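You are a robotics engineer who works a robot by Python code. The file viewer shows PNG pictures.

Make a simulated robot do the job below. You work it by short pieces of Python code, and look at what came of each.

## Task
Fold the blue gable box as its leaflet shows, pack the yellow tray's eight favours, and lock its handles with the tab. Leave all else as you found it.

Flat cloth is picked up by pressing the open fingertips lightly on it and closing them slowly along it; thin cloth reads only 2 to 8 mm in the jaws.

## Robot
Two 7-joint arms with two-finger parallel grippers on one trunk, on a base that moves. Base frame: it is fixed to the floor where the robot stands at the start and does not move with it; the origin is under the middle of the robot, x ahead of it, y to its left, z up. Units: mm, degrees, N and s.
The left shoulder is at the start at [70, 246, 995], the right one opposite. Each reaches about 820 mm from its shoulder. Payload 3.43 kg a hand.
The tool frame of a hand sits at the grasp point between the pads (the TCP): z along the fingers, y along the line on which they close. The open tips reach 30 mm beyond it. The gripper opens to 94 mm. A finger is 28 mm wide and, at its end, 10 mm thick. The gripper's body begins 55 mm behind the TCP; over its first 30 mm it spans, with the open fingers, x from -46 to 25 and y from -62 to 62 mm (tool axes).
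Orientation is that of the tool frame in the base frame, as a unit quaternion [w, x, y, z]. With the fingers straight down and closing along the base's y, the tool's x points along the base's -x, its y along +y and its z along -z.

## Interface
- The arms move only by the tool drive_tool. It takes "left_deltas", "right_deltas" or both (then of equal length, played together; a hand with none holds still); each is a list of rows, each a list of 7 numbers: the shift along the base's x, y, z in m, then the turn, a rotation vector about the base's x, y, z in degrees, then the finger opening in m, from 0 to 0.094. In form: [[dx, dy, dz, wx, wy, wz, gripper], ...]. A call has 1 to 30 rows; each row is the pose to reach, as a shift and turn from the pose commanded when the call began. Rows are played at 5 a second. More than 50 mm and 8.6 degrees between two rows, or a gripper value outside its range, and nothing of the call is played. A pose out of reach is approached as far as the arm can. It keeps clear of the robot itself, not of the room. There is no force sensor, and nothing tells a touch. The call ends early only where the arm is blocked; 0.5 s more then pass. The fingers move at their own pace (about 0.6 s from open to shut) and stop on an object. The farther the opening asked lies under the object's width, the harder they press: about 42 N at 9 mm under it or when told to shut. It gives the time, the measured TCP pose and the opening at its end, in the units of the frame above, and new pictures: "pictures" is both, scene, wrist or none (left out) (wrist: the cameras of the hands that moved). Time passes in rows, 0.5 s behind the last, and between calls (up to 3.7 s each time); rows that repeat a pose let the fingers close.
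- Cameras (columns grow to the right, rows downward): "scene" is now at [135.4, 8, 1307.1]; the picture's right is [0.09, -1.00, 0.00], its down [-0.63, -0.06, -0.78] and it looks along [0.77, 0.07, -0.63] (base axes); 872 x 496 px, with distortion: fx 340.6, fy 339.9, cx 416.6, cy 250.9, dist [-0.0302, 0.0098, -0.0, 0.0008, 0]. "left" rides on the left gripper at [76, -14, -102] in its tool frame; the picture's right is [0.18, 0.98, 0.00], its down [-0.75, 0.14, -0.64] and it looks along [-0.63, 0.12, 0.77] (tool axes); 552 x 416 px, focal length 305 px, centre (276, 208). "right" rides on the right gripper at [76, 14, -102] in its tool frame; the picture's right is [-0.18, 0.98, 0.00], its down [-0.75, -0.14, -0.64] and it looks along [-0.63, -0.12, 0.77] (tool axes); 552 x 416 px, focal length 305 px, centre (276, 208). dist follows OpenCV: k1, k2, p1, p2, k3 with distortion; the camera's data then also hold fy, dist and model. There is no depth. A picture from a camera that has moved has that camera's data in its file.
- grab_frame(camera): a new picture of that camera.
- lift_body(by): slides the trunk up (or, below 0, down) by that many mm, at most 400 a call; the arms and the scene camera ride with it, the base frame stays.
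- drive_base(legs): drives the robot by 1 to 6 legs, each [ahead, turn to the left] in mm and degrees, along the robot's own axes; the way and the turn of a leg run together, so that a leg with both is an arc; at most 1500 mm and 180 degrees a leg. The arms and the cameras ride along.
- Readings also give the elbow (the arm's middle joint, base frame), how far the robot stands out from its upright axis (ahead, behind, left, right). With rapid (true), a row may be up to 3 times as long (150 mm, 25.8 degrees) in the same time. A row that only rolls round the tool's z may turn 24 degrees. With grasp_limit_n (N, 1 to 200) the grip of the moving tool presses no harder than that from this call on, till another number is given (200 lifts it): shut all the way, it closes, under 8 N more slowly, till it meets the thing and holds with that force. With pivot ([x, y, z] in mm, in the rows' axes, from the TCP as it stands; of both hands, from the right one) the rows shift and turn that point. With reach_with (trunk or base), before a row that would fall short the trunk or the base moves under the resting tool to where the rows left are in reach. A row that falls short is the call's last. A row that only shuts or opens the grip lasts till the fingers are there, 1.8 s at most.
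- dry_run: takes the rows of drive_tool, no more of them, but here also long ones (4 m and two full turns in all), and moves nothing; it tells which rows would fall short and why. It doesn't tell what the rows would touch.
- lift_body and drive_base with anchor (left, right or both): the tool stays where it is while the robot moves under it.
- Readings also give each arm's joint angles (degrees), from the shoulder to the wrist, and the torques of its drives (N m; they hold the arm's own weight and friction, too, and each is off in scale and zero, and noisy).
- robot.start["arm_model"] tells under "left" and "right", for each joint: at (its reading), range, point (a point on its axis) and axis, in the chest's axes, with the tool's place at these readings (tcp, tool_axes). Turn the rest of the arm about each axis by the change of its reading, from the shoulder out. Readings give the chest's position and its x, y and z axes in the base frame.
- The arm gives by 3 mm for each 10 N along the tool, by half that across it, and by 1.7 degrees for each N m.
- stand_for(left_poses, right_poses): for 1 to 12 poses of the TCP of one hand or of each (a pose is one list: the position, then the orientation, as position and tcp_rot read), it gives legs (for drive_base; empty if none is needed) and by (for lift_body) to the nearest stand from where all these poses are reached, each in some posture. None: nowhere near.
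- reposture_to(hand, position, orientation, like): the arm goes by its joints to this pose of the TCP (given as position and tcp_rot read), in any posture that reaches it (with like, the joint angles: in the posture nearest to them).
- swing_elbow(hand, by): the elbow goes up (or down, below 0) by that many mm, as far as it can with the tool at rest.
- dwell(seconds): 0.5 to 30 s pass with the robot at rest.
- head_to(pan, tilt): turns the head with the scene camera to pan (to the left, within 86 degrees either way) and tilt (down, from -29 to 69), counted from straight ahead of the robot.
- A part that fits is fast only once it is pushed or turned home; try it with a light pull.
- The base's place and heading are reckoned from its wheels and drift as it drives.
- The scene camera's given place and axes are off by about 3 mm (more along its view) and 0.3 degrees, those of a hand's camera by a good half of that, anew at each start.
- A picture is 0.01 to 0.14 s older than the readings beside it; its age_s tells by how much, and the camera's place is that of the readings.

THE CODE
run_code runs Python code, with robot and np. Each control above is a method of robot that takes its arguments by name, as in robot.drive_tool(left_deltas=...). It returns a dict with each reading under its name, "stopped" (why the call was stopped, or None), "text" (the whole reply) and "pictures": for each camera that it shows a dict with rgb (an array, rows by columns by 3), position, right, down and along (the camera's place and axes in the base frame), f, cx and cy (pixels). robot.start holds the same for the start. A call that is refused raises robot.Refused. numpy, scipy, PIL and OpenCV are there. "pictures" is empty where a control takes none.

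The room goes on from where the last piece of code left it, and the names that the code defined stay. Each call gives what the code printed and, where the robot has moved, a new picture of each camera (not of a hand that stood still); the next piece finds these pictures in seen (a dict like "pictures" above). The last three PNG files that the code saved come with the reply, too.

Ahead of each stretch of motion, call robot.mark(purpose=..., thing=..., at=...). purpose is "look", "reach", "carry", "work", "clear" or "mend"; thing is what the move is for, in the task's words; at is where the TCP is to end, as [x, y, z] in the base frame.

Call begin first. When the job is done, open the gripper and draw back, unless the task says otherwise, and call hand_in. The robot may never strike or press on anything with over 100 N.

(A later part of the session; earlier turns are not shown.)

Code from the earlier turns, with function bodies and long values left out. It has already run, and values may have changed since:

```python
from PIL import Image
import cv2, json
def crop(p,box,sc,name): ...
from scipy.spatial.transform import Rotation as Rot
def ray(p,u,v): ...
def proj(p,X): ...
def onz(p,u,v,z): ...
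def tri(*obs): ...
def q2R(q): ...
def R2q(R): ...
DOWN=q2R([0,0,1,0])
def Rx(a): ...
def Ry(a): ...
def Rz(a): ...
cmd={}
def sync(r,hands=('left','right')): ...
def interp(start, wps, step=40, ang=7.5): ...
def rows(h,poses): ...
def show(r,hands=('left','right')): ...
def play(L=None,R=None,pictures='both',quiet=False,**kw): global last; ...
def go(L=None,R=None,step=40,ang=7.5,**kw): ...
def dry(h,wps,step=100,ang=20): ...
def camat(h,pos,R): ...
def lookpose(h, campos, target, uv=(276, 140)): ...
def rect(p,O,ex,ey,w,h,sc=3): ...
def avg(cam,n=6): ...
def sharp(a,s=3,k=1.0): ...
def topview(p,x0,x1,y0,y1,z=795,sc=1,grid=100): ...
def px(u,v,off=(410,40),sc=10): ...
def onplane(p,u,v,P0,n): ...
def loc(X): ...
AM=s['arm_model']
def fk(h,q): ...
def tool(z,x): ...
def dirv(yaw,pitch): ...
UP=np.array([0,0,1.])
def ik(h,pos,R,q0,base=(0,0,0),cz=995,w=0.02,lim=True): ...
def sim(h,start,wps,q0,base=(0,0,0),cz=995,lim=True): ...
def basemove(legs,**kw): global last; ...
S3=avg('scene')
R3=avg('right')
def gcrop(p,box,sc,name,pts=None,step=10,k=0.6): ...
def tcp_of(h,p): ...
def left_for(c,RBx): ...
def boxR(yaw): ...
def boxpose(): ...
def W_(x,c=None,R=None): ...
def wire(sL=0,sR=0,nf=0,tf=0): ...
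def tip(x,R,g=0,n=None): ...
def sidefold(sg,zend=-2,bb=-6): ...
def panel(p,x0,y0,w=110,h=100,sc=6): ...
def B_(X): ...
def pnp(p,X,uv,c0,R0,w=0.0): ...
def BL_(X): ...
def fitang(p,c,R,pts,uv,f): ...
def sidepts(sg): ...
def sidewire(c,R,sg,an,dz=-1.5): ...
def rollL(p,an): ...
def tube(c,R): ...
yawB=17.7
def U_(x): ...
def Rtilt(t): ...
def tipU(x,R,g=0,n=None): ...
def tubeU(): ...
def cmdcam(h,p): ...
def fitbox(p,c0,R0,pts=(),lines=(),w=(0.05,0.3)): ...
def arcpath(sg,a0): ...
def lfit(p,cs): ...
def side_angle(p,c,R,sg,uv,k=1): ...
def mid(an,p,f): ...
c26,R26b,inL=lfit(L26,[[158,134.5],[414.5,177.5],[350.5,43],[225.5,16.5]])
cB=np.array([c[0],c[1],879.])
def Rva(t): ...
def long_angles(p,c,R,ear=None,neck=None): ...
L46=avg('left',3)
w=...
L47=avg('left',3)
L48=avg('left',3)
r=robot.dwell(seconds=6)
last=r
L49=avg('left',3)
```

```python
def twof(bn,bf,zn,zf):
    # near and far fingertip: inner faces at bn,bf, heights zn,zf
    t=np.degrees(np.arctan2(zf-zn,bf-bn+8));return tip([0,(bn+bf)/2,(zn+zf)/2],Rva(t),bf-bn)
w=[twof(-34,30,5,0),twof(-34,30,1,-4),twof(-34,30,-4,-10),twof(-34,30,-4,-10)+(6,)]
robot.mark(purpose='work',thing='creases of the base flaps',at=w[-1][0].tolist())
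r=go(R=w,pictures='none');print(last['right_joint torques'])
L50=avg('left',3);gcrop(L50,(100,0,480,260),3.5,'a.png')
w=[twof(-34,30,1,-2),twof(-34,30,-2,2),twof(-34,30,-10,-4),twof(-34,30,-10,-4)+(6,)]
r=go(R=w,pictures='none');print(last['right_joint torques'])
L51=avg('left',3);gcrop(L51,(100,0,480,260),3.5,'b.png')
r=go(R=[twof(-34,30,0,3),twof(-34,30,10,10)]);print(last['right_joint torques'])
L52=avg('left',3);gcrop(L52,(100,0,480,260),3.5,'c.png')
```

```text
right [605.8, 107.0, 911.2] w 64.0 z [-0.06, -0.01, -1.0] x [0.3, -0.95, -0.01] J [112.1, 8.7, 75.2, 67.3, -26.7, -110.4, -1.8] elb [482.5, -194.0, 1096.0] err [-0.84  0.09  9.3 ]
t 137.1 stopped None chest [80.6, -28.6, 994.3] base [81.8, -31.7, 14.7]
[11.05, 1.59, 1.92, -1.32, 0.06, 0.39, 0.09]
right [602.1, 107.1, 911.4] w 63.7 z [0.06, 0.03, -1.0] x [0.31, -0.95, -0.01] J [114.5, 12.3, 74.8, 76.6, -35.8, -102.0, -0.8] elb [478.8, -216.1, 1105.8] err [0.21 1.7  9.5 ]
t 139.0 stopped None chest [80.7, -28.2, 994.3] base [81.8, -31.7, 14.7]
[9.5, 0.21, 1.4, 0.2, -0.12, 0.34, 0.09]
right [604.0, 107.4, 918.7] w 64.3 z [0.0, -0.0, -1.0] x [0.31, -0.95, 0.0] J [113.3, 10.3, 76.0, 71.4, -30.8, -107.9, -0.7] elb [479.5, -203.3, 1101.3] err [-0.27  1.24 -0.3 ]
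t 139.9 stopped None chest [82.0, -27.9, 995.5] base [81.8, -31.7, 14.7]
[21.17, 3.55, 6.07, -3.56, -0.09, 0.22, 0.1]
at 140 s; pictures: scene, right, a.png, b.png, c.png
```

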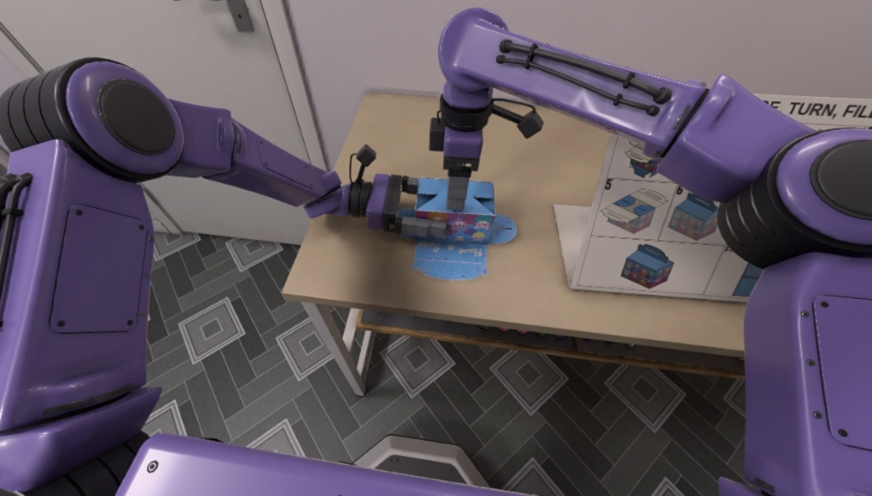

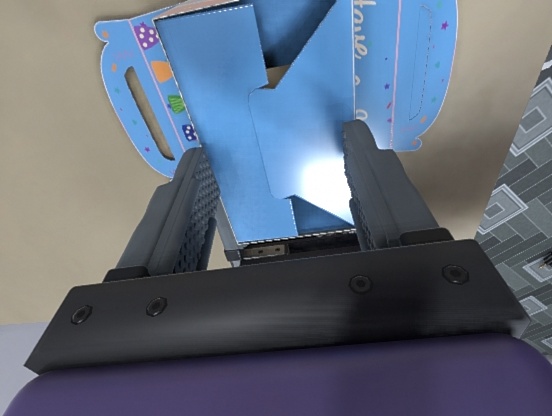

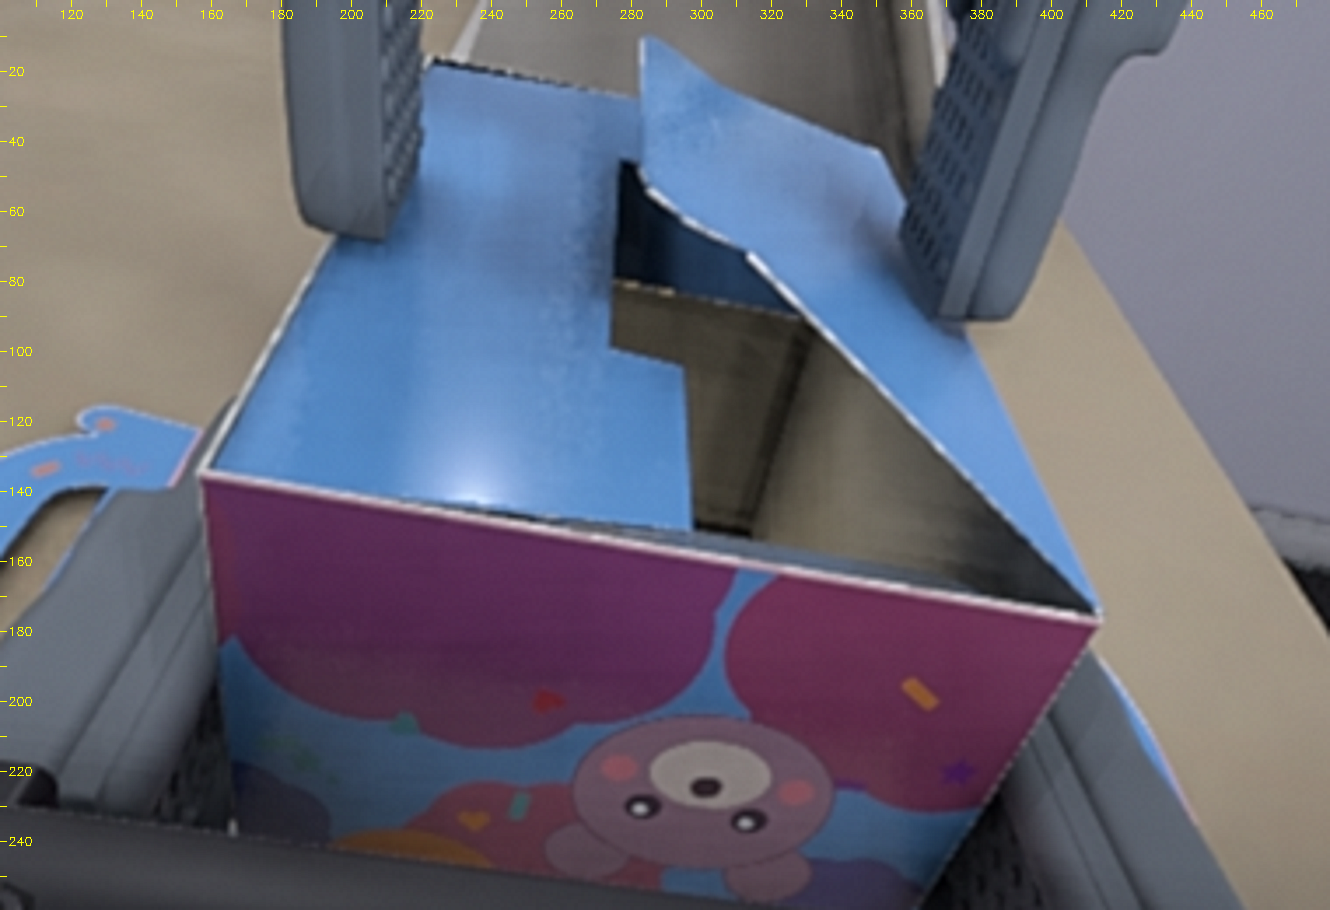

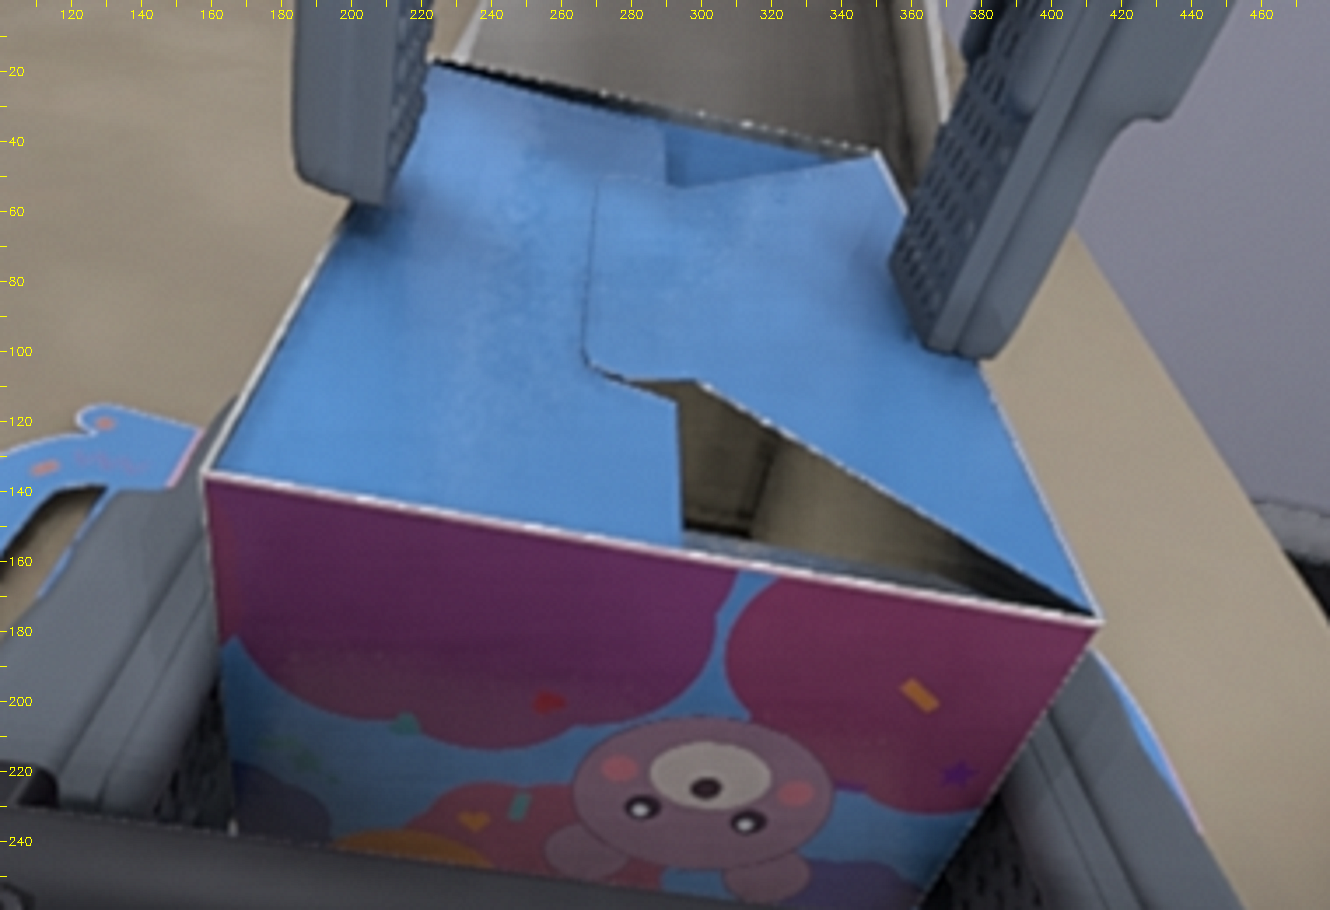

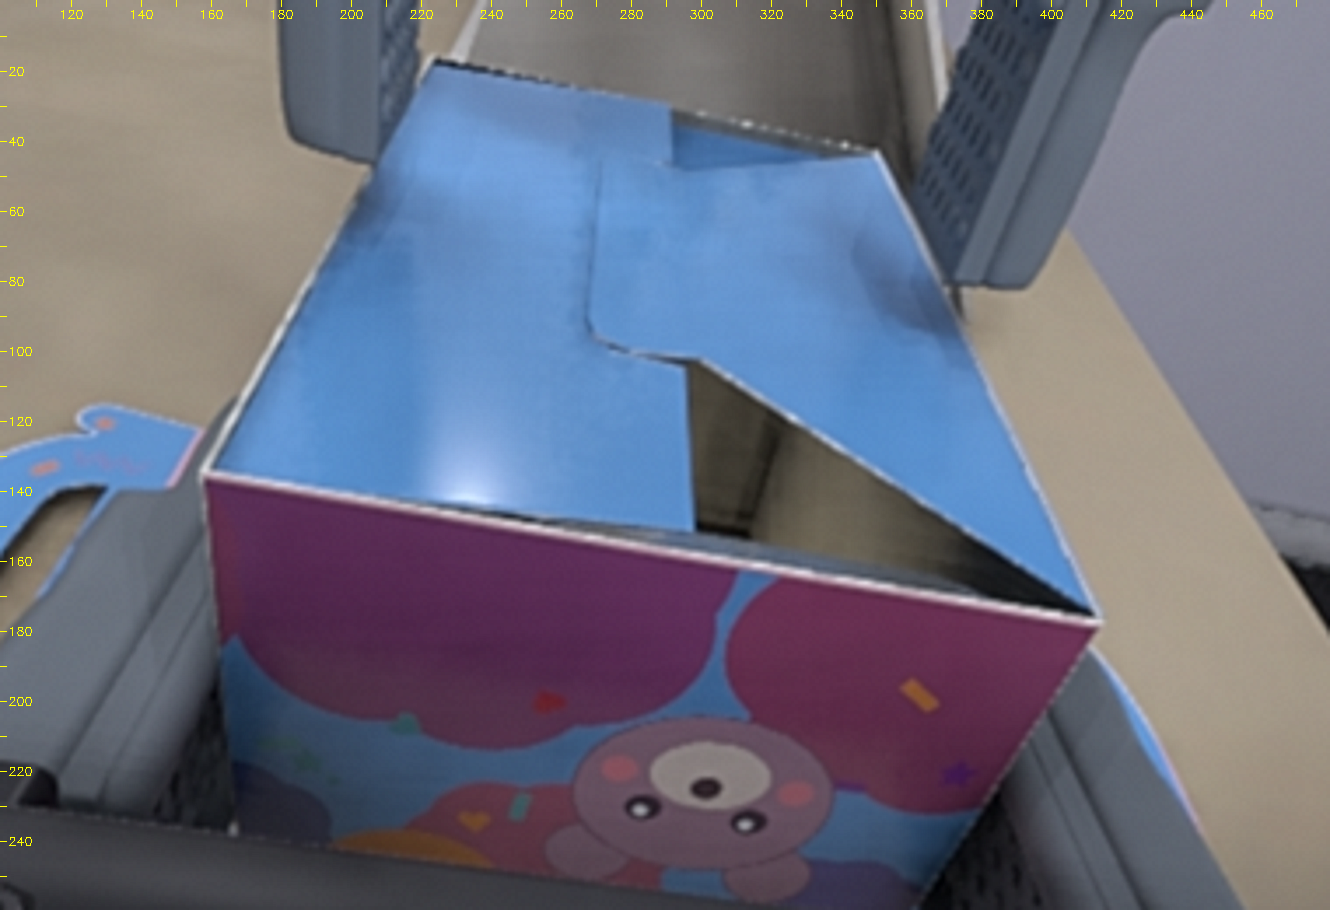

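```python
print(long_angles(L52,c26,R26b,(298.5,151.5),(300,102.5)))
TO=np.array([366.5,320,796.]);tv=dirv(14.6,0);tu=dirv(14.6-90,0)
def T_(u,v,z=796): return np.array([*(TO+u*tu+v*tv)[:2],z])
def Tinv(X): return np.array([(np.array(X)-TO)@tu,(np.array(X)-TO)@tv,X[2]])
def tabview(p,u0,u1,v0,v1,z=796,sc=1.3):
    im=rect(p,T_(u0,v1,z),tu,-tv,u1-u0,v1-v0,sc).copy()
    for v in range(int(np.ceil(v0/100)*100),int(v1)+1,100):
        y=int((v1-v)*sc);cv2.putText(im,str(v),(4,y+4),0,0.45,(255,255,0),1)
        for u in range(int(np.ceil(u0/100)*100),int(u1)+1,100): cv2.drawMarker(im,(int((u-u0)*sc),y),(0,255,0),0,7,1)
    for u in range(int(np.ceil(u0/100)*100),int(u1)+1,100): cv2.putText(im,str(u),(int((u-u0)*sc)-16,12),0,0.45,(255,255,0),1)
    return im
Image.fromarray(tabview(S3,800,1900,-150,700,sc=1.15)).save('a.png')
Image.fromarray(tabview(R3,850,1400,50,500,z=808,sc=2)).save('b.png')
print('floor: right wall',Tinv(onz(S3,672,262,0)),Tinv(onz(S3,866,425,0)),'leg',Tinv(onz(S3,692,270,0)))
```

```text
['notched', np.float64(87.4), array([2.11, 0.5 ]), 'tongue', np.float64(88.8), array([3.37, 0.97])]
floor: right wall [1801.12  114.97    0.  ] [1832.92 -658.24    0.  ] leg [1847.35   43.15    0.  ]
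at 140 s; pictures: a.png, b.png
```

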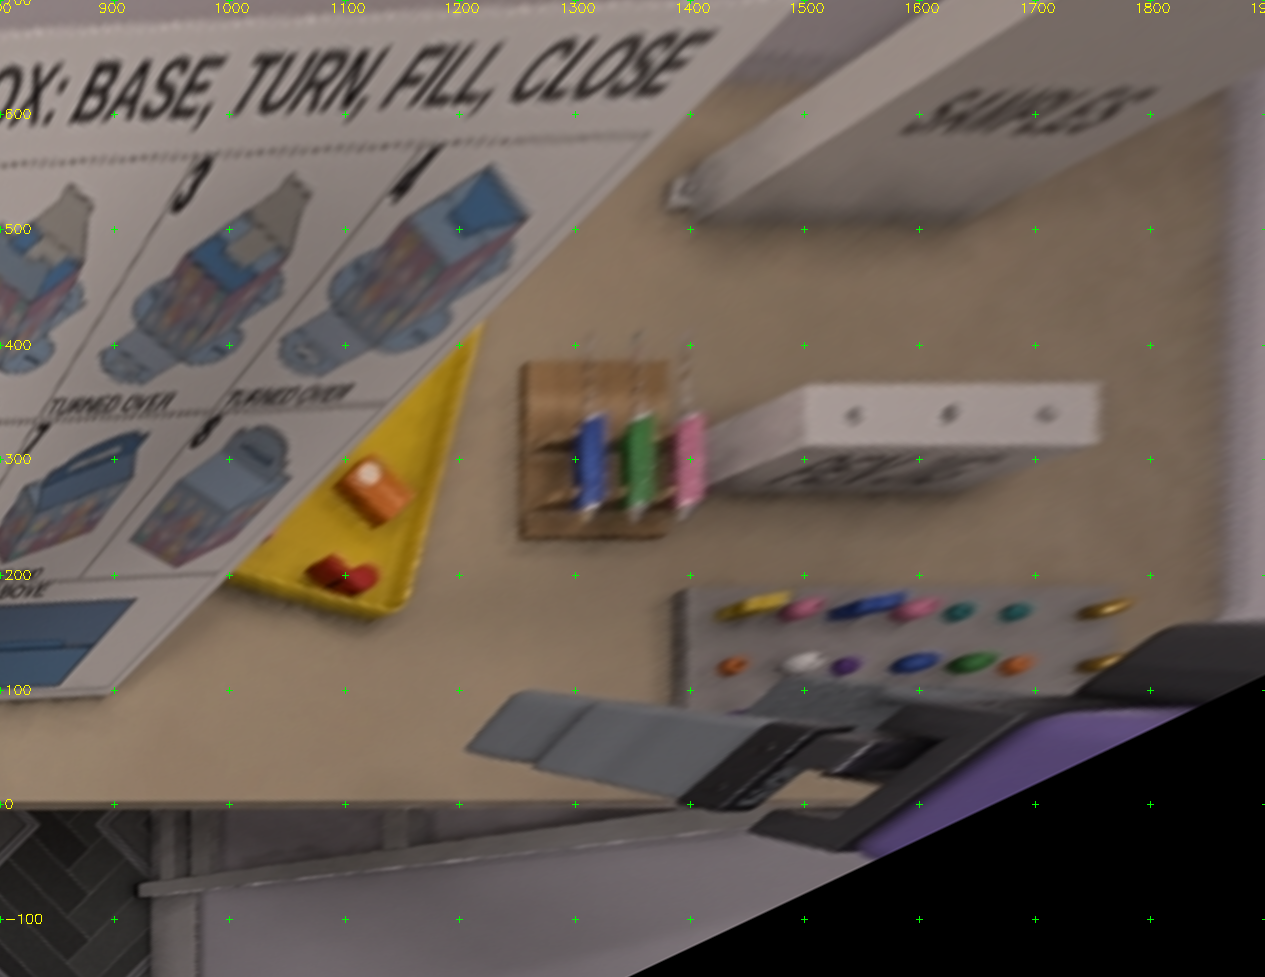

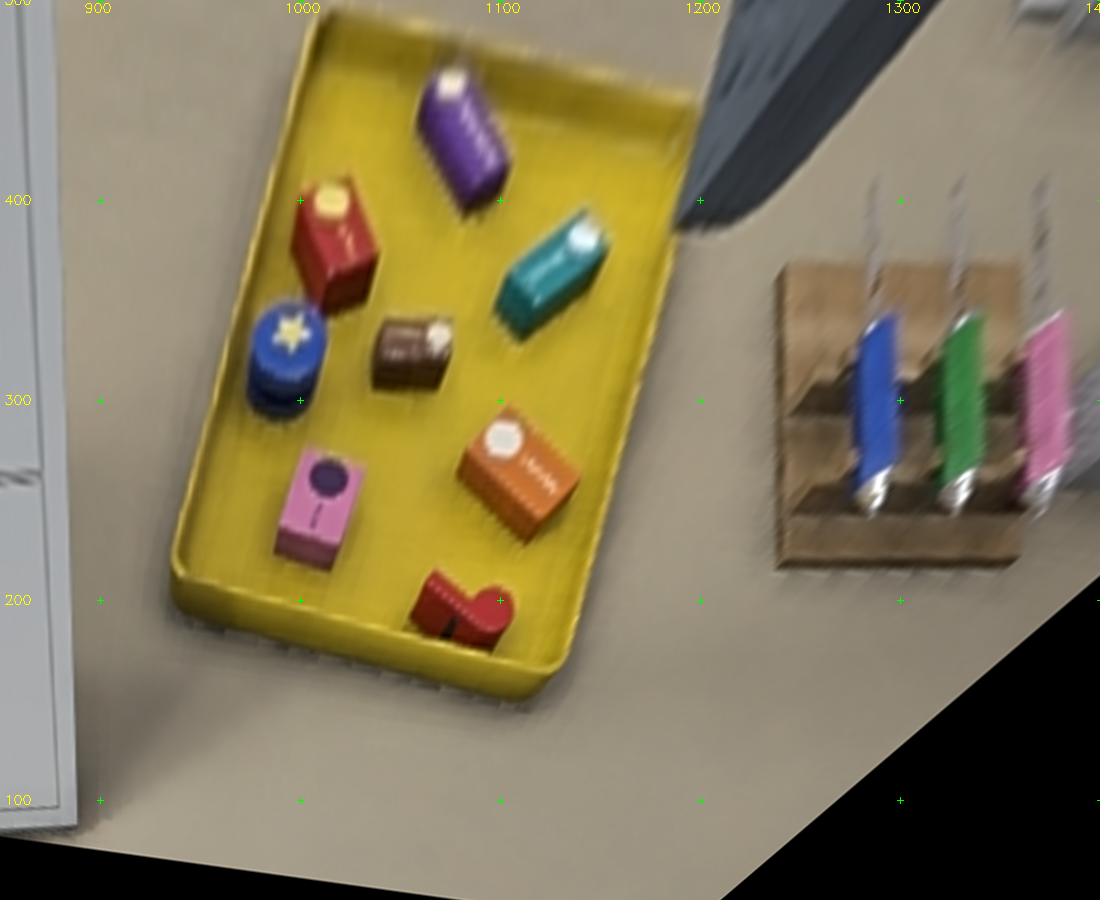

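```python
S52=avg('scene',3)
print('edge',Tinv(onz(S52,282.5,291,797)),Tinv(onz(S52,324,189,797)),Tinv(onz(S52,365,93,797)),Tinv(onz(S52,700,349,797)))
c52,R52,inL=lfit(L52,[[158.5,134.5],[415,177.5],[350.5,43],[223,16.5]]);print(inL[0])
cBl,RBl=boxpose();print(cBl,cB,RBl.as_matrix())
yawS=14.6+22
cS=T_(98,175,799.5)
RS=boxR(yawS)*Rx(180)
pS,RSl=left_for(cS,RS);aS=dirv(yawS-90,0)
pl,Rl0,_=cmd['left'];ax=RBl.apply([1,0,0]);ax[2]=0;ax/=np.linalg.norm(ax)
def midL(p,an,dy): return (np.array(p,float),Rz(dy)*Rot.from_rotvec(ax*np.radians(an))*Rl0,0)
dy=yawS-yawB
p1=pl+[0,0,100];p2=np.array([*pS[:2],946.])
Lw=[midL(pl+[0,0,42],0,0),midL(p1+(p2-p1)*.15,30,dy*.15),midL(p1+(p2-p1)*.7,120,dy*.7),(pS+[0,0,80],RSl,0),(pS+[0,0,10],RSl,0),(pS,RSl,0)]
Rre=tool(dirv(yawS-90,8),UP);pre=cS-70*aS;pre[2]=846
back=pS-118*aS+[0,0,4]
Lw2=[(back,RSl,94),(back,RSl*Rz(-90),94),(back+[0,0,12],Rre,94),(pre,Rre,94)]
BS=last['robot x, y, heading'];qL=[122.5,11.6,12.5,92.8,103.1,-84.6,56.7]
sim('left',cmd['left'],Lw+Lw2,qL,BS)
print(robot.dry_run(left_deltas=rows('left',interp(cmd['left'],Lw+Lw2,150,45)))['text'])
Lp=interp(cmd['left'],Lw,40,8.4)
pts=np.array([[x,y,z] for x in(-65,65) for y,z in((120,-80),(-120,-80),(40,1),(-40,1))]+[[123,0,-80],[-123,0,-80]])
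print([round(float((p+R.apply(inL[0])+(R*inL[1]).apply(pts))[:,2].min())) for p,R,g in Lp])
print([np.round(Tinv(p+R.apply([76,-14,-102]))[[0,2]]).tolist() for p,R,g in Lp[-12:]])
print('palm corners',[Tinv(pS+RSl.apply([25,y,-55])) for y in(-62,62)],'box corners',[Tinv(cS+RS.apply([-65,y,0])) for y in(-40,40)])
```

```text
edge [ -1.32   1.04 797.  ] [ -4.38 242.04 797.  ] [ -5.72 617.12 797.  ] [648.73  -8.4  797.  ]
[37.47 -1.57 44.  ]
[606.83 100.43 879.49] [606.17 106.77 879.  ] [[ 0.3   0.95 -0.  ]
 [-0.95  0.3   0.01]
 [ 0.01  0.    1.  ]]
[129.  12.  13.  95. 102. -84.  61.] err 0.0 elb [ 305.  339. 1150.] wr [533. 325. 905.]
[140.  14.   8. 102. 106. -83.  34.] err 0.0 elb [ 266.  340. 1193.] wr [508. 344. 960.]
[145.  17.  -6. 111. 120. -96. -60.] err 0.0 elb [ 242.  357. 1202.] wr [441. 414. 938.]
[ 137.   18.  -13.  107.  127. -111. -116.] err 0.0 elb [ 263.  367. 1177.] wr [421. 460. 895.]
[ 125.   19.  -10.  101.  129. -113. -122.] err 0.0 elb [ 294.  382. 1126.] wr [421. 460. 825.]
[ 123.   19.  -10.  100.  129. -114. -122.] err 0.0 elb [ 297.  384. 1118.] wr [421. 460. 815.]
[ 126.   32.  -20.   97.  121. -124. -114.] err 0.0 elb [ 249.  434. 1116.] wr [350. 555. 819.]
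[ 129.   39.  -16.   97.  109. -115.  -27.] err 0.0 elb [ 222.  454. 1113.] wr [350. 555. 819.]
[ 139.   33.  -23.  102.  100. -102.   60.] err 0.0 elb [ 216.  429. 1156.] wr [351. 554. 875.]
[135.  24. -12. 106. 107. -92.  54.] err 0.0 elb [ 253.  397. 1160.] wr [407. 477. 872.]
left hand would fall short: row 7, 8, 9, 10, 11 (row 7: joint 7 at its end (1 is at the shoulder); short by 6.0 mm and 72.0 degrees; another posture of the arm reaches the last pose; with reach_with the robot looks for a place from which the rows are in reach)
[820, 841, 841, 841, 843, 846, 835, 826, 819, 816, 815, 817, 822, 829, 839, 852, 867, 875, 885, 881, 879, 877, 877, 877, 878, 844, 808, 798]
[[37.0, 916.0], [30.0, 902.0], [23.0, 889.0], [15.0, 876.0], [7.0, 864.0], [-1.0, 853.0], [-10.0, 844.0], [-19.0, 835.0], [-29.0, 828.0], [-29.0, 793.0], [-29.0, 758.0], [-29.0, 748.0]]
palm corners [array([ 28.26,  81.55, 802.77]), array([-18.31, 196.47, 802.72])] box corners [array([ 22.75, 187.74, 799.5 ]), array([ 52.72, 113.56, 799.5 ])]
at 140 s; pictures: scene
```

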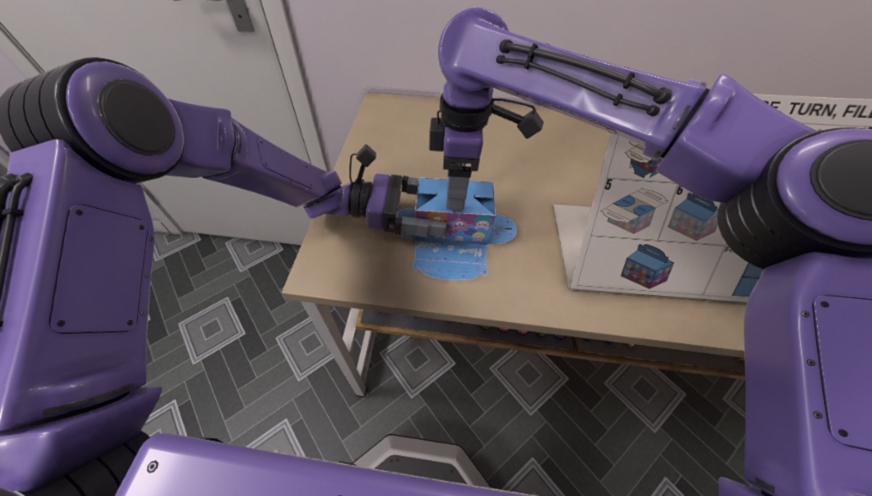

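```python
print(cmd)
p=robot.grab_frame(camera='scene')
print(p.keys())
```

```text
{'left': [array([591.01, 144.82, 846.  ]), Rotation.from_matrix(array([[ 0.03, -0.95,  0.3 ],
                            [-0.08, -0.3 , -0.95],
                            [ 1.  , -0.  , -0.09]])), 0], 'right': [array([604.27, 106.16, 919.  ]), Rotation.from_matrix(array([[ 0.3 , -0.95, -0.  ],
                            [-0.95, -0.3 ,  0.  ],
                            [-0.  ,  0.  , -1.  ]])), 64.0]}
dict_keys(['stopped', 'text', 'taken', 'pictures'])
at 140 s; pictures: none, as the robot has not moved
```

```python
ps=avg('scene',4);pl=avg('left',4);pr=avg('right',4)
Image.fromarray(ps['rgb']).resize((1744,992),Image.BICUBIC).save('a.png')
Image.fromarray(np.hstack([pl['rgb'],pr['rgb']])).resize((1656,624),Image.BICUBIC).save('b.png')
print('cS',cS,Tinv(cS),'yawS',yawS,'pS',pS,'aS',aS)
for w in Lw: print(np.round(w[0],1),np.round(Tinv(w[0]),1),'z',np.round(w[1].apply([0,0,1]),2),'x',np.round(w[1].apply([1,0,0]),2),w[2:])
print('Lw2')
for w in Lw2: print(np.round(w[0],1),np.round(Tinv(w[0]),1),'z',np.round(w[1].apply([0,0,1]),2),'x',np.round(w[1].apply([1,0,0]),2),w[2:])
print(inL[0],inL[1].as_matrix())
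print(AM['left']['range'],AM['right']['range'])
print(Tinv(cB))
print(last['text'])
```

```text
cS [560.55 269.28 799.5 ] [ 98.  175.  799.5] yawS 36.6 pS [533.6  308.16 832.73] aS [ 0.6 -0.8 -0. ]
[591.  144.8 888. ] [226.1 173.1 888. ] z [ 0.3  -0.95 -0.09] x [ 0.03 -0.08  1.  ] (0,)
[582.4 169.3 946. ] [200.2 170.9 946. ] z [ 0.39 -0.92 -0.08] x [-0.44 -0.26  0.86] (0,)
[550.8 259.2 946. ] [105.3 163.  946. ] z [ 0.58 -0.81  0.04] x [-0.69 -0.52 -0.5 ] (0,)
[533.6 308.2 912.7] [ 53.6 158.7 912.7] z [ 0.59 -0.8   0.09] x [ 0.06 -0.07 -1.  ] (0,)
[533.6 308.2 842.7] [ 53.6 158.7 842.7] z [ 0.59 -0.8   0.09] x [ 0.06 -0.07 -1.  ] (0,)
[533.6 308.2 832.7] [ 53.6 158.7 832.7] z [ 0.59 -0.8   0.09] x [ 0.06 -0.07 -1.  ] (0,)
Lw2
[463.2 402.9 836.7] [-55.8 114.5 836.7] z [ 0.59 -0.8   0.09] x [ 0.06 -0.07 -1.  ] (94,)
[463.2 402.9 836.7] [-55.8 114.5 836.7] z [ 0.59 -0.8   0.09] x [-0.8 -0.6  0. ] (94,)
[463.2 402.9 848.7] [-55.8 114.5 848.7] z [ 0.59 -0.8  -0.14] x [ 0.08 -0.11  0.99] (94,)
[518.8 325.5 846. ] [ 33.1 148.8 846. ] z [ 0.59 -0.8  -0.14] x [ 0.08 -0.11  0.99] (94,)
[37.47 -1.57 44.  ] [[ 0.09  0.    1.  ]
 [-0.   -1.    0.  ]
 [ 1.   -0.   -0.09]]
[[-66.0, 170.0], [-23.0, 147.0], [-147.0, 147.0], [2.0, 144.0], [-164.0, 164.0], [-164.0, 164.0], [-172.0, 172.0]] [[-66.0, 170.0], [-23.0, 147.0], [-147.0, 147.0], [2.0, 144.0], [-164.0, 164.0], [-164.0, 164.0], [-172.0, 172.0]]
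[266.76 178.18 879.  ]
time_s: 139.9
left_position: [591.8, 147.1, 846.3]
left_tcp_rot: [0.399, 0.595, -0.436, 0.545]
left_width: 82.2
left_joint angles: [122.5, 11.7, 12.5, 92.8, 103.1, -84.5, 56.8]
left_joint torques: [14.74, -0.45, 1.74, -3.11, 0.61, -0.5, 0.06]
left_elbow: [322.3, 343.0, 1124.6]
right_position: [604.0, 107.4, 918.7]
right_tcp_rot: [0.001, 0.808, -0.589, 0.001]
right_width: 64.3
right_joint angles: [113.3, 10.3, 76.0, 71.4, -30.8, -107.9, -0.7]
right_joint torques: [21.17, 3.55, 6.07, -3.56, -0.09, 0.22, 0.1]
right_elbow: [479.5, -203.3, 1101.3]
right joints allow a turn about the tool's z of: [210.0, -210.0]
trunk travel left (down, up): [-575.0, 265.0]
robot x, y, heading: [81.8, -31.7, 14.7]
stands out: [595.0, 272.0, 361.0, 343.0]
chest position: [82.0, -27.9, 995.5]
chest axes: [[0.9677, 0.2523, 0.0], [-0.2523, 0.9677, -0.0002], [-0.0001, 0.0002, 1.0]]
head pan, tilt: [7.9, 54.0]
at 140 s; pictures: a.png, b.png
```

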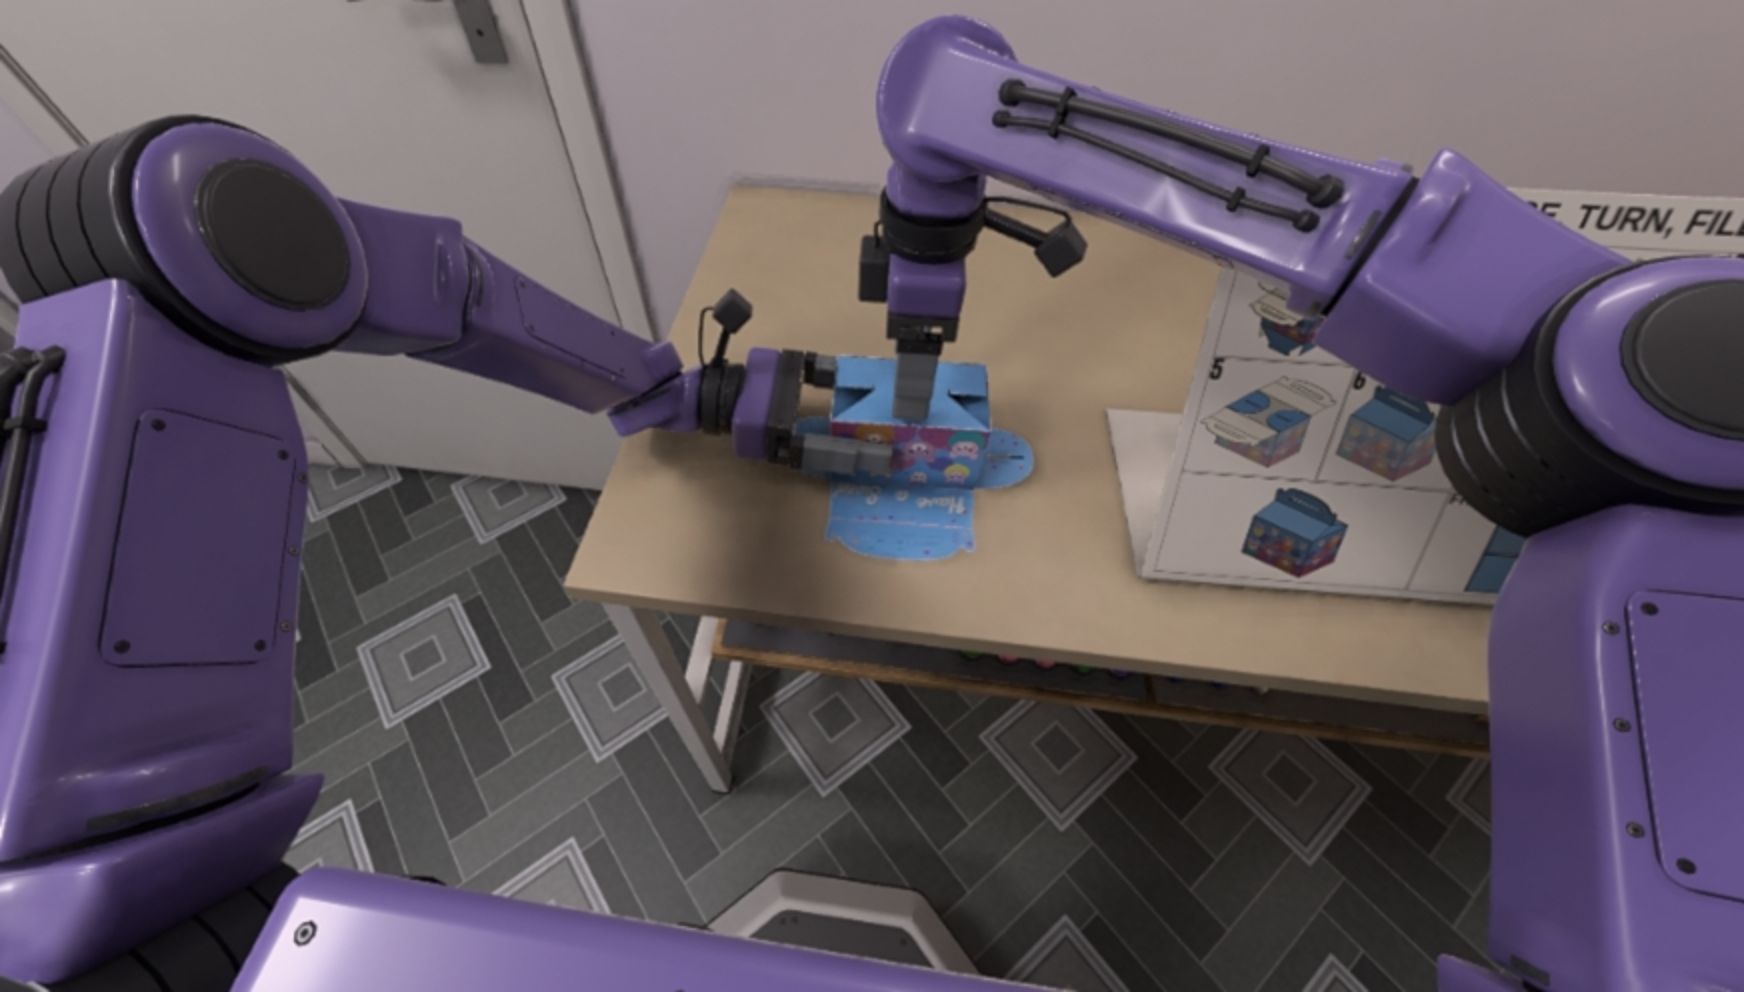

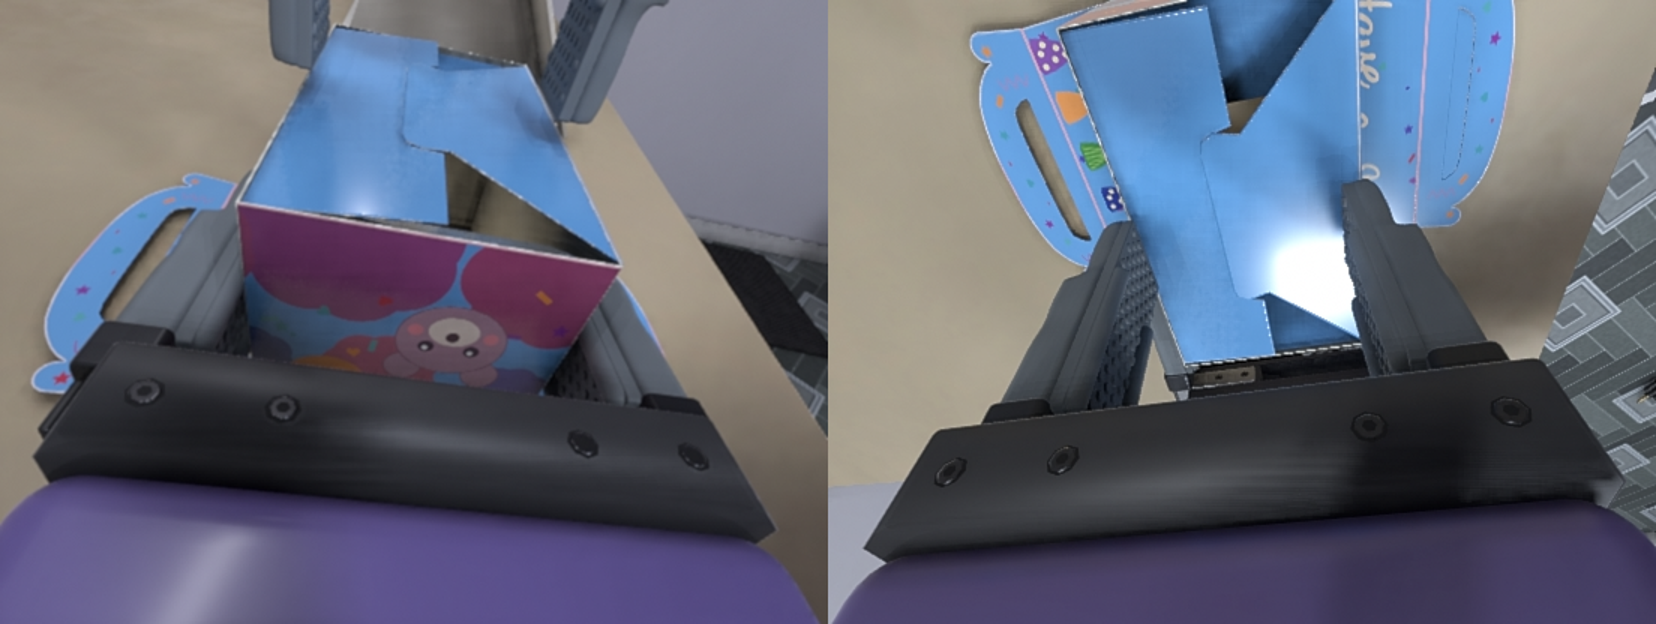

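```python
def rows(h,poses):
    p0,R0_,_=cmd[h];out=[];prev=np.zeros(3)
    for p,R,g in poses:
        rv=np.degrees((R*R0_.inv()).as_rotvec());n=np.linalg.norm(rv)
        if n>1e-6:
            alt=rv*(1-360/n)
            if np.linalg.norm(alt-prev)<np.linalg.norm(rv-prev): rv=alt
        prev=rv
        out.append([*map(float,(p-p0)/1000),*map(float,rv),float(np.clip(g,0,94))/1000])
    return out
print(Tinv([81.8,-31.7,0]))
HT=14.6
RD=Rz(HT)*DOWN   # jaws along u, camera toward the robot
qL=np.array(last['left_joint angles']);qR=np.array(last['right_joint angles'])
for bv in (-250,-290):
  for cz in (995,1075):
    b=T_(1030,bv);base=(b[0],b[1],HT)
    print('--- base v',bv,'cz',cz)
    q=qR.copy()
    for nm,P,R in [('pre',T_(1250,72,1000),RD),('in',T_(1250,72,831),RD),('whistle',T_(1085,195,830),RD),('blue',T_(995,325,830),RD),('purple',T_(1080,432,830),RD),('purple hi',T_(1080,432,900),RD),('red',T_(1018,378,830),RD)]:
        q,er,pts=ik('right',P,R,q,base,cz,w=0.02);q,er,pts=ik('right',P,R,q,base,cz,w=0.005)
        z=R.apply([0,0,1]);fa=pts[5]-pts[3];fa/=np.linalg.norm(fa)
        print(nm,np.round(q),round(er,1),'bend',round(np.degrees(np.arccos(fa@z))),'elb',np.round(Tinv(pts[3])))
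    Rl=tool(dirv(HT-90,8),UP);q=qL.copy()
    for P in (T_(1180,72,846),T_(1180,40,906)):
        q,er,pts=ik('left',P,Rl,q,base,cz);print('left',np.round(q),round(er,1),'elb',np.round(Tinv(pts[3])),'wr',np.round(Tinv(pts[5])))
```

```text
[ 268.58 -364.16    0.  ]
--- base v -250 cz 995
pre [ 170.   60.   45.  130.   -9. -113.   93.] 0.0 bend 96 elb [1515. -131. 1154.]
in [149.  66.  37. 144. -49. -90.  92.] 0.0 bend 77 elb [1534.  -91. 1097.]
whistle [125.  23.  57. 107. -40. -79.  91.] 0.0 bend 69 elb [1366.   56. 1141.]
blue [109.  -3.  62.  56. -30. -93.  79.] 0.0 bend 81 elb [1236.   97. 1074.]
purple [  94.  -12.   75.   11.  -40. -107.   57.] 11.9 bend 92 elb [1187.   97. 1006.]
purple hi [  99.  -12.   92.   11.  -50. -117.   62.] 16.7 bend 99 elb [1188.   94. 1038.]
red [  93.   -7.   89.   33.  -51. -112.   76.] 0.0 bend 92 elb [1210.  103. 1009.]
left [135. -10.  35. 124. 139. -70.  21.] 0.0 elb [ 852.   38. 1176.] wr [992.  72. 872.]
left [146.  -5.  43. 132. 142. -65.  22.] 0.0 elb [ 828.   -4. 1222.] wr [992.  40. 932.]
--- base v -250 cz 1075
pre [170.  59.  33. 139. -26. -96.  87.] 0.0 bend 83 elb [1517. -128. 1230.]
in [140.  58.  27. 143. -69. -72.  90.] 0.0 bend 61 elb [1516.  -54. 1183.]
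whistle [118.  19.  52. 106. -50. -68.  90.] 0.0 bend 60 elb [1350.   77. 1189.]
blue [101.  -4.  59.  55. -37. -85.  76.] 0.0 bend 74 elb [1231.  105. 1113.]
purple [ 86. -12.  74.  11. -47. -97.  52.] 13.3 bend 85 elb [1188.   96. 1050.]
purple hi [  92.  -12.   88.   11.  -53. -108.   57.] 11.7 bend 91 elb [1187.   97. 1082.]
red [  86.   -8.   84.   31.  -56. -101.   71.] 0.0 bend 84 elb [1205.  101. 1053.]
left [119. -14.  30. 116. 139. -74.  15.] 0.0 elb [ 870.   75. 1185.] wr [992.  72. 872.]
left [130. -10.  37. 127. 143. -71.  13.] 0.0 elb [ 854.   50. 1238.] wr [992.  40. 932.]
--- base v -290 cz 995
pre [ 170.   51.   39.  123.  -11. -106.   83.] 0.0 bend 91 elb [1490. -163. 1185.]
in [150.  56.  33. 135. -47. -81.  83.] 0.0 bend 70 elb [1507. -111. 1135.]
whistle [126.  18.  52.  97. -34. -76.  82.] 0.0 bend 68 elb [1341.   19. 1147.]
blue [104. -12.  58.  34. -23. -99.  71.] 0.0 bend 86 elb [1191.   54. 1045.]
purple [ 94. -11.  71.  11. -40. -99.  52.] 39.6 bend 92 elb [1192.   58. 1005.]
purple hi [  99.  -11.   89.   11.  -52. -108.   56.] 44.1 bend 98 elb [1193.   56. 1036.]
red [  91.  -18.   99.   11.  -64. -109.   63.] 18.2 bend 92 elb [1161.   47. 1006.]
left [132.  -9.  33. 117. 132. -69.  27.] 0.0 elb [ 846.    6. 1167.] wr [992.  72. 872.]
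left [144.  -5.  39. 126. 135. -64.  28.] 0.0 elb [ 825.  -34. 1215.] wr [992.  40. 932.]
--- base v -290 cz 1075
pre [170.  47.  27. 131. -24. -86.  74.] 0.0 bend 75 elb [1479. -158. 1274.]
in [143.  45.  23. 135. -62. -59.  80.] 0.0 bend 52 elb [1473.  -70. 1228.]
whistle [120.  13.  46.  97. -41. -64.  79.] 0.0 bend 57 elb [1321.   39. 1201.]
blue [ 96. -13.  54.  32. -28. -90.  66.] 0.0 bend 79 elb [1186.   56. 1085.]
purple [ 87. -11.  64.  11. -40. -89.  48.] 41.1 bend 85 elb [1193.   58. 1050.]
purple hi [ 93. -11.  72.  11. -42. -98.  52.] 39.4 bend 91 elb [1192.   59. 1081.]
red [ 85. -17.  85.  11. -58. -97.  58.] 19.6 bend 85 elb [1161.   46. 1050.]
left [117. -13.  28. 109. 132. -72.  21.] 0.0 elb [ 862.   40. 1180.] wr [992.  72. 872.]
left [129.  -9.  34. 121. 136. -69.  19.] 0.0 elb [ 847.   15. 1234.] wr [992.  40. 932.]
at 140 s; pictures: none, as the robot has not moved
```

```python
cS=T_(84,175,798.7)
pS,RSl=left_for(cS,RS)
print(pS,Tinv(pS),RS.as_matrix())
d=pS-Lw[-1][0];d[2]=0
LwF=[(Lw[0][0],Lw[0][1],0),(Lw[1][0]+0.15*d,Lw[1][1],0),(Lw[2][0]+0.7*d,Lw[2][1],0),(pS+[0,0,80],RSl,0),(pS+[0,0,12],RSl,0)]
P=interp(cmd['left'],LwF,35,7.9)
print(len(P))
# clearance of the flaps, the camera and the palm
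pts_box=np.array([[x,y,-80.] for x in(-65,65) for y in(-120,120)]+[[-123,0,-80],[123,0,-80]]+[[x,y,0] for x in(-65,65) for y in(-40,40)])
for p,R,g in P:
    c=p+R.apply(inL[0]);Rb=R*inL[1]
    cam=Tinv(p+R.apply([76,-14,-102]))
    print(np.round(Tinv(p)),'minz box',round((c+Rb.apply(pts_box))[:,2].min()),'maxz',round((c+Rb.apply(pts_box))[:,2].max()),'cam',np.round(cam))
r=robot.dry_run(left_deltas=rows('left',P[:30]));print(r['text'])
RwF=[(cmd['right'][0]+[0,0,45]+20*tu,cmd['right'][1],64),(T_(400,110,1020),Rz(HT+45)*DOWN,64),(T_(468,36,1020),RD,64)]
PR=interp(cmd['right'],RwF,40,8);print(len(PR))
r=robot.dry_run(right_deltas=rows('right',PR));print(r['text'])
sim('right',cmd['right'],RwF,qR,(81.8,-29,14.7))
```

```text
[530.07 321.71 831.93] [ 39.58 158.72 831.93] [[ 0.6 -0.8 -0. ]
 [-0.8 -0.6 -0. ]
 [ 0.   0.  -1. ]]
28
[226. 173. 867.] minz box 820 maxz 901 cam [131. 182. 952.]
[226. 173. 888.] minz box 841 maxz 922 cam [131. 182. 973.]
[219. 173. 902.] minz box 841 maxz 941 cam [124. 169. 988.]
[212. 172. 917.] minz box 841 maxz 960 cam [ 118.  156. 1003.]
[205. 171. 932.] minz box 843 maxz 978 cam [ 113.  143. 1015.]
[198. 171. 946.] minz box 846 maxz 996 cam [ 107.  131. 1026.]
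[190. 170. 946.] minz box 836 maxz 998 cam [ 101.  119. 1023.]
[181. 170. 946.] minz box 827 maxz 999 cam [  95.  108. 1018.]
[172. 169. 946.] minz box 821 maxz 1014 cam [  89.   98. 1011.]
[164. 168. 946.] minz box 817 maxz 1028 cam [  83.   88. 1004.]
[155. 168. 946.] minz box 815 maxz 1041 cam [ 77.  79. 995.]
[147. 167. 946.] minz box 816 maxz 1052 cam [ 70.  72. 985.]
[138. 166. 946.] minz box 819 maxz 1061 cam [ 64.  66. 974.]
[130. 166. 946.] minz box 824 maxz 1068 cam [ 57.  62. 963.]
[121. 165. 946.] minz box 832 maxz 1073 cam [ 50.  59. 952.]
[113. 164. 946.] minz box 841 maxz 1076 cam [ 43.  57. 940.]
[104. 164. 946.] minz box 853 maxz 1076 cam [ 35.  58. 928.]
[ 96. 163. 946.] minz box 867 maxz 1075 cam [ 27.  59. 916.]
[ 89. 162. 942.] minz box 875 maxz 1067 cam [ 20.  62. 902.]
[ 82. 162. 937.] minz box 885 maxz 1057 cam [ 12.  66. 888.]
[ 75. 161. 933.] minz box 882 maxz 1045 cam [  4.  72. 876.]
[ 68. 161. 929.] minz box 879 maxz 1030 cam [ -5.  78. 864.]
[ 61. 160. 925.] minz box 878 maxz 1015 cam [-14.  85. 853.]
[ 54. 160. 920.] minz box 877 maxz 997 cam [-23.  93. 843.]
[ 47. 159. 916.] minz box 878 maxz 979 cam [-33. 101. 834.]
[ 40. 159. 912.] minz box 879 maxz 959 cam [-43. 110. 827.]
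[ 40. 159. 878.] minz box 845 maxz 925 cam [-43. 110. 793.]
[ 40. 159. 844.] minz box 811 maxz 891 cam [-43. 110. 759.]
every row is in reach
15
every row is in reach
[ 118.   13.   77.   71.  -25. -114.   -0.] err 0.0 elb [ 471. -218. 1123.] wr [ 609.   87. 1154.]
[ 140.   33.   62.   94.  -14. -111.   43.] err 0.0 elb [ 417. -335. 1183.] wr [ 574.  -39. 1210.]
[ 162.   45.   45.  113.  -10. -108.   82.] err 0.0 elb [ 346. -411. 1197.] wr [ 519. -124. 1210.]
at 140 s; pictures: scene
```

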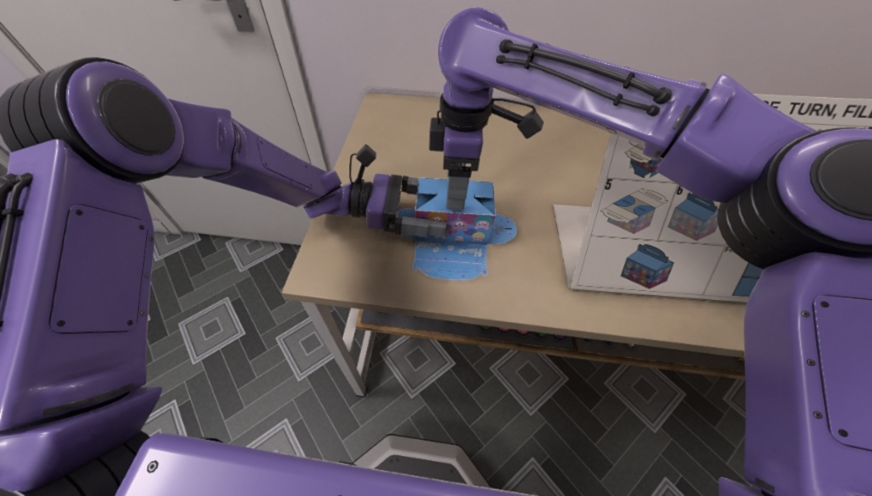

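```python
LwF=[(Lw[0][0],Lw[0][1],0),(Lw[1][0]+0.15*d,Lw[1][1],0),(Lw[2][0]+0.7*d,Lw[2][1],0),(pS+[0,0,80],RSl,0),(pS+[0,0,28],RSl,0)]
P=interp(cmd['left'],LwF,35,8.4);print(len(P))
P=[tuple(cmd['left'])]*(30-len(P))+P
RwF=[(cmd['right'][0]+[0,0,65]+20*tu,cmd['right'][1],64),(T_(400,110,1020),Rz(HT+45)*DOWN,64),(T_(468,36,1020),RD,64)]
PR=interp(cmd['right'],RwF,40,8)
robot.mark(purpose='carry',thing='blue gable box (turn upright)',at=list(map(float,pS)))
r=play(P,PR)
ps=avg('scene',3);pl=avg('left',3)
gcrop(ps,(200,100,520,340),4,'a.png')
Image.fromarray(pl['rgb']).resize((1104,832),Image.BICUBIC).save('b.png')
```

```text
27
left [528.5, 322.9, 860.5] w 82.2 z [0.59, -0.8, 0.09] x [0.06, -0.08, -1.0] J [128.7, 21.6, -11.3, 102.8, 125.3, -112.0, -120.3] elb [282.2, 392.1, 1140.2] err [-1.57  1.19  0.57]
right [520.6, -123.5, 1020.5] w 64.3 z [-0.0, 0.01, -1.0] x [-0.97, -0.26, -0.0] J [158.8, 47.1, 49.3, 112.8, -10.2, -110.2, 84.8] elb [354.3, -414.1, 1189.2] err [1.29 0.31 0.5 ]
t 146.9 stopped None chest [82.5, -27.4, 995.1] base [81.8, -31.7, 14.7]
at 147 s; pictures: scene, right, left, a.png, b.png
```

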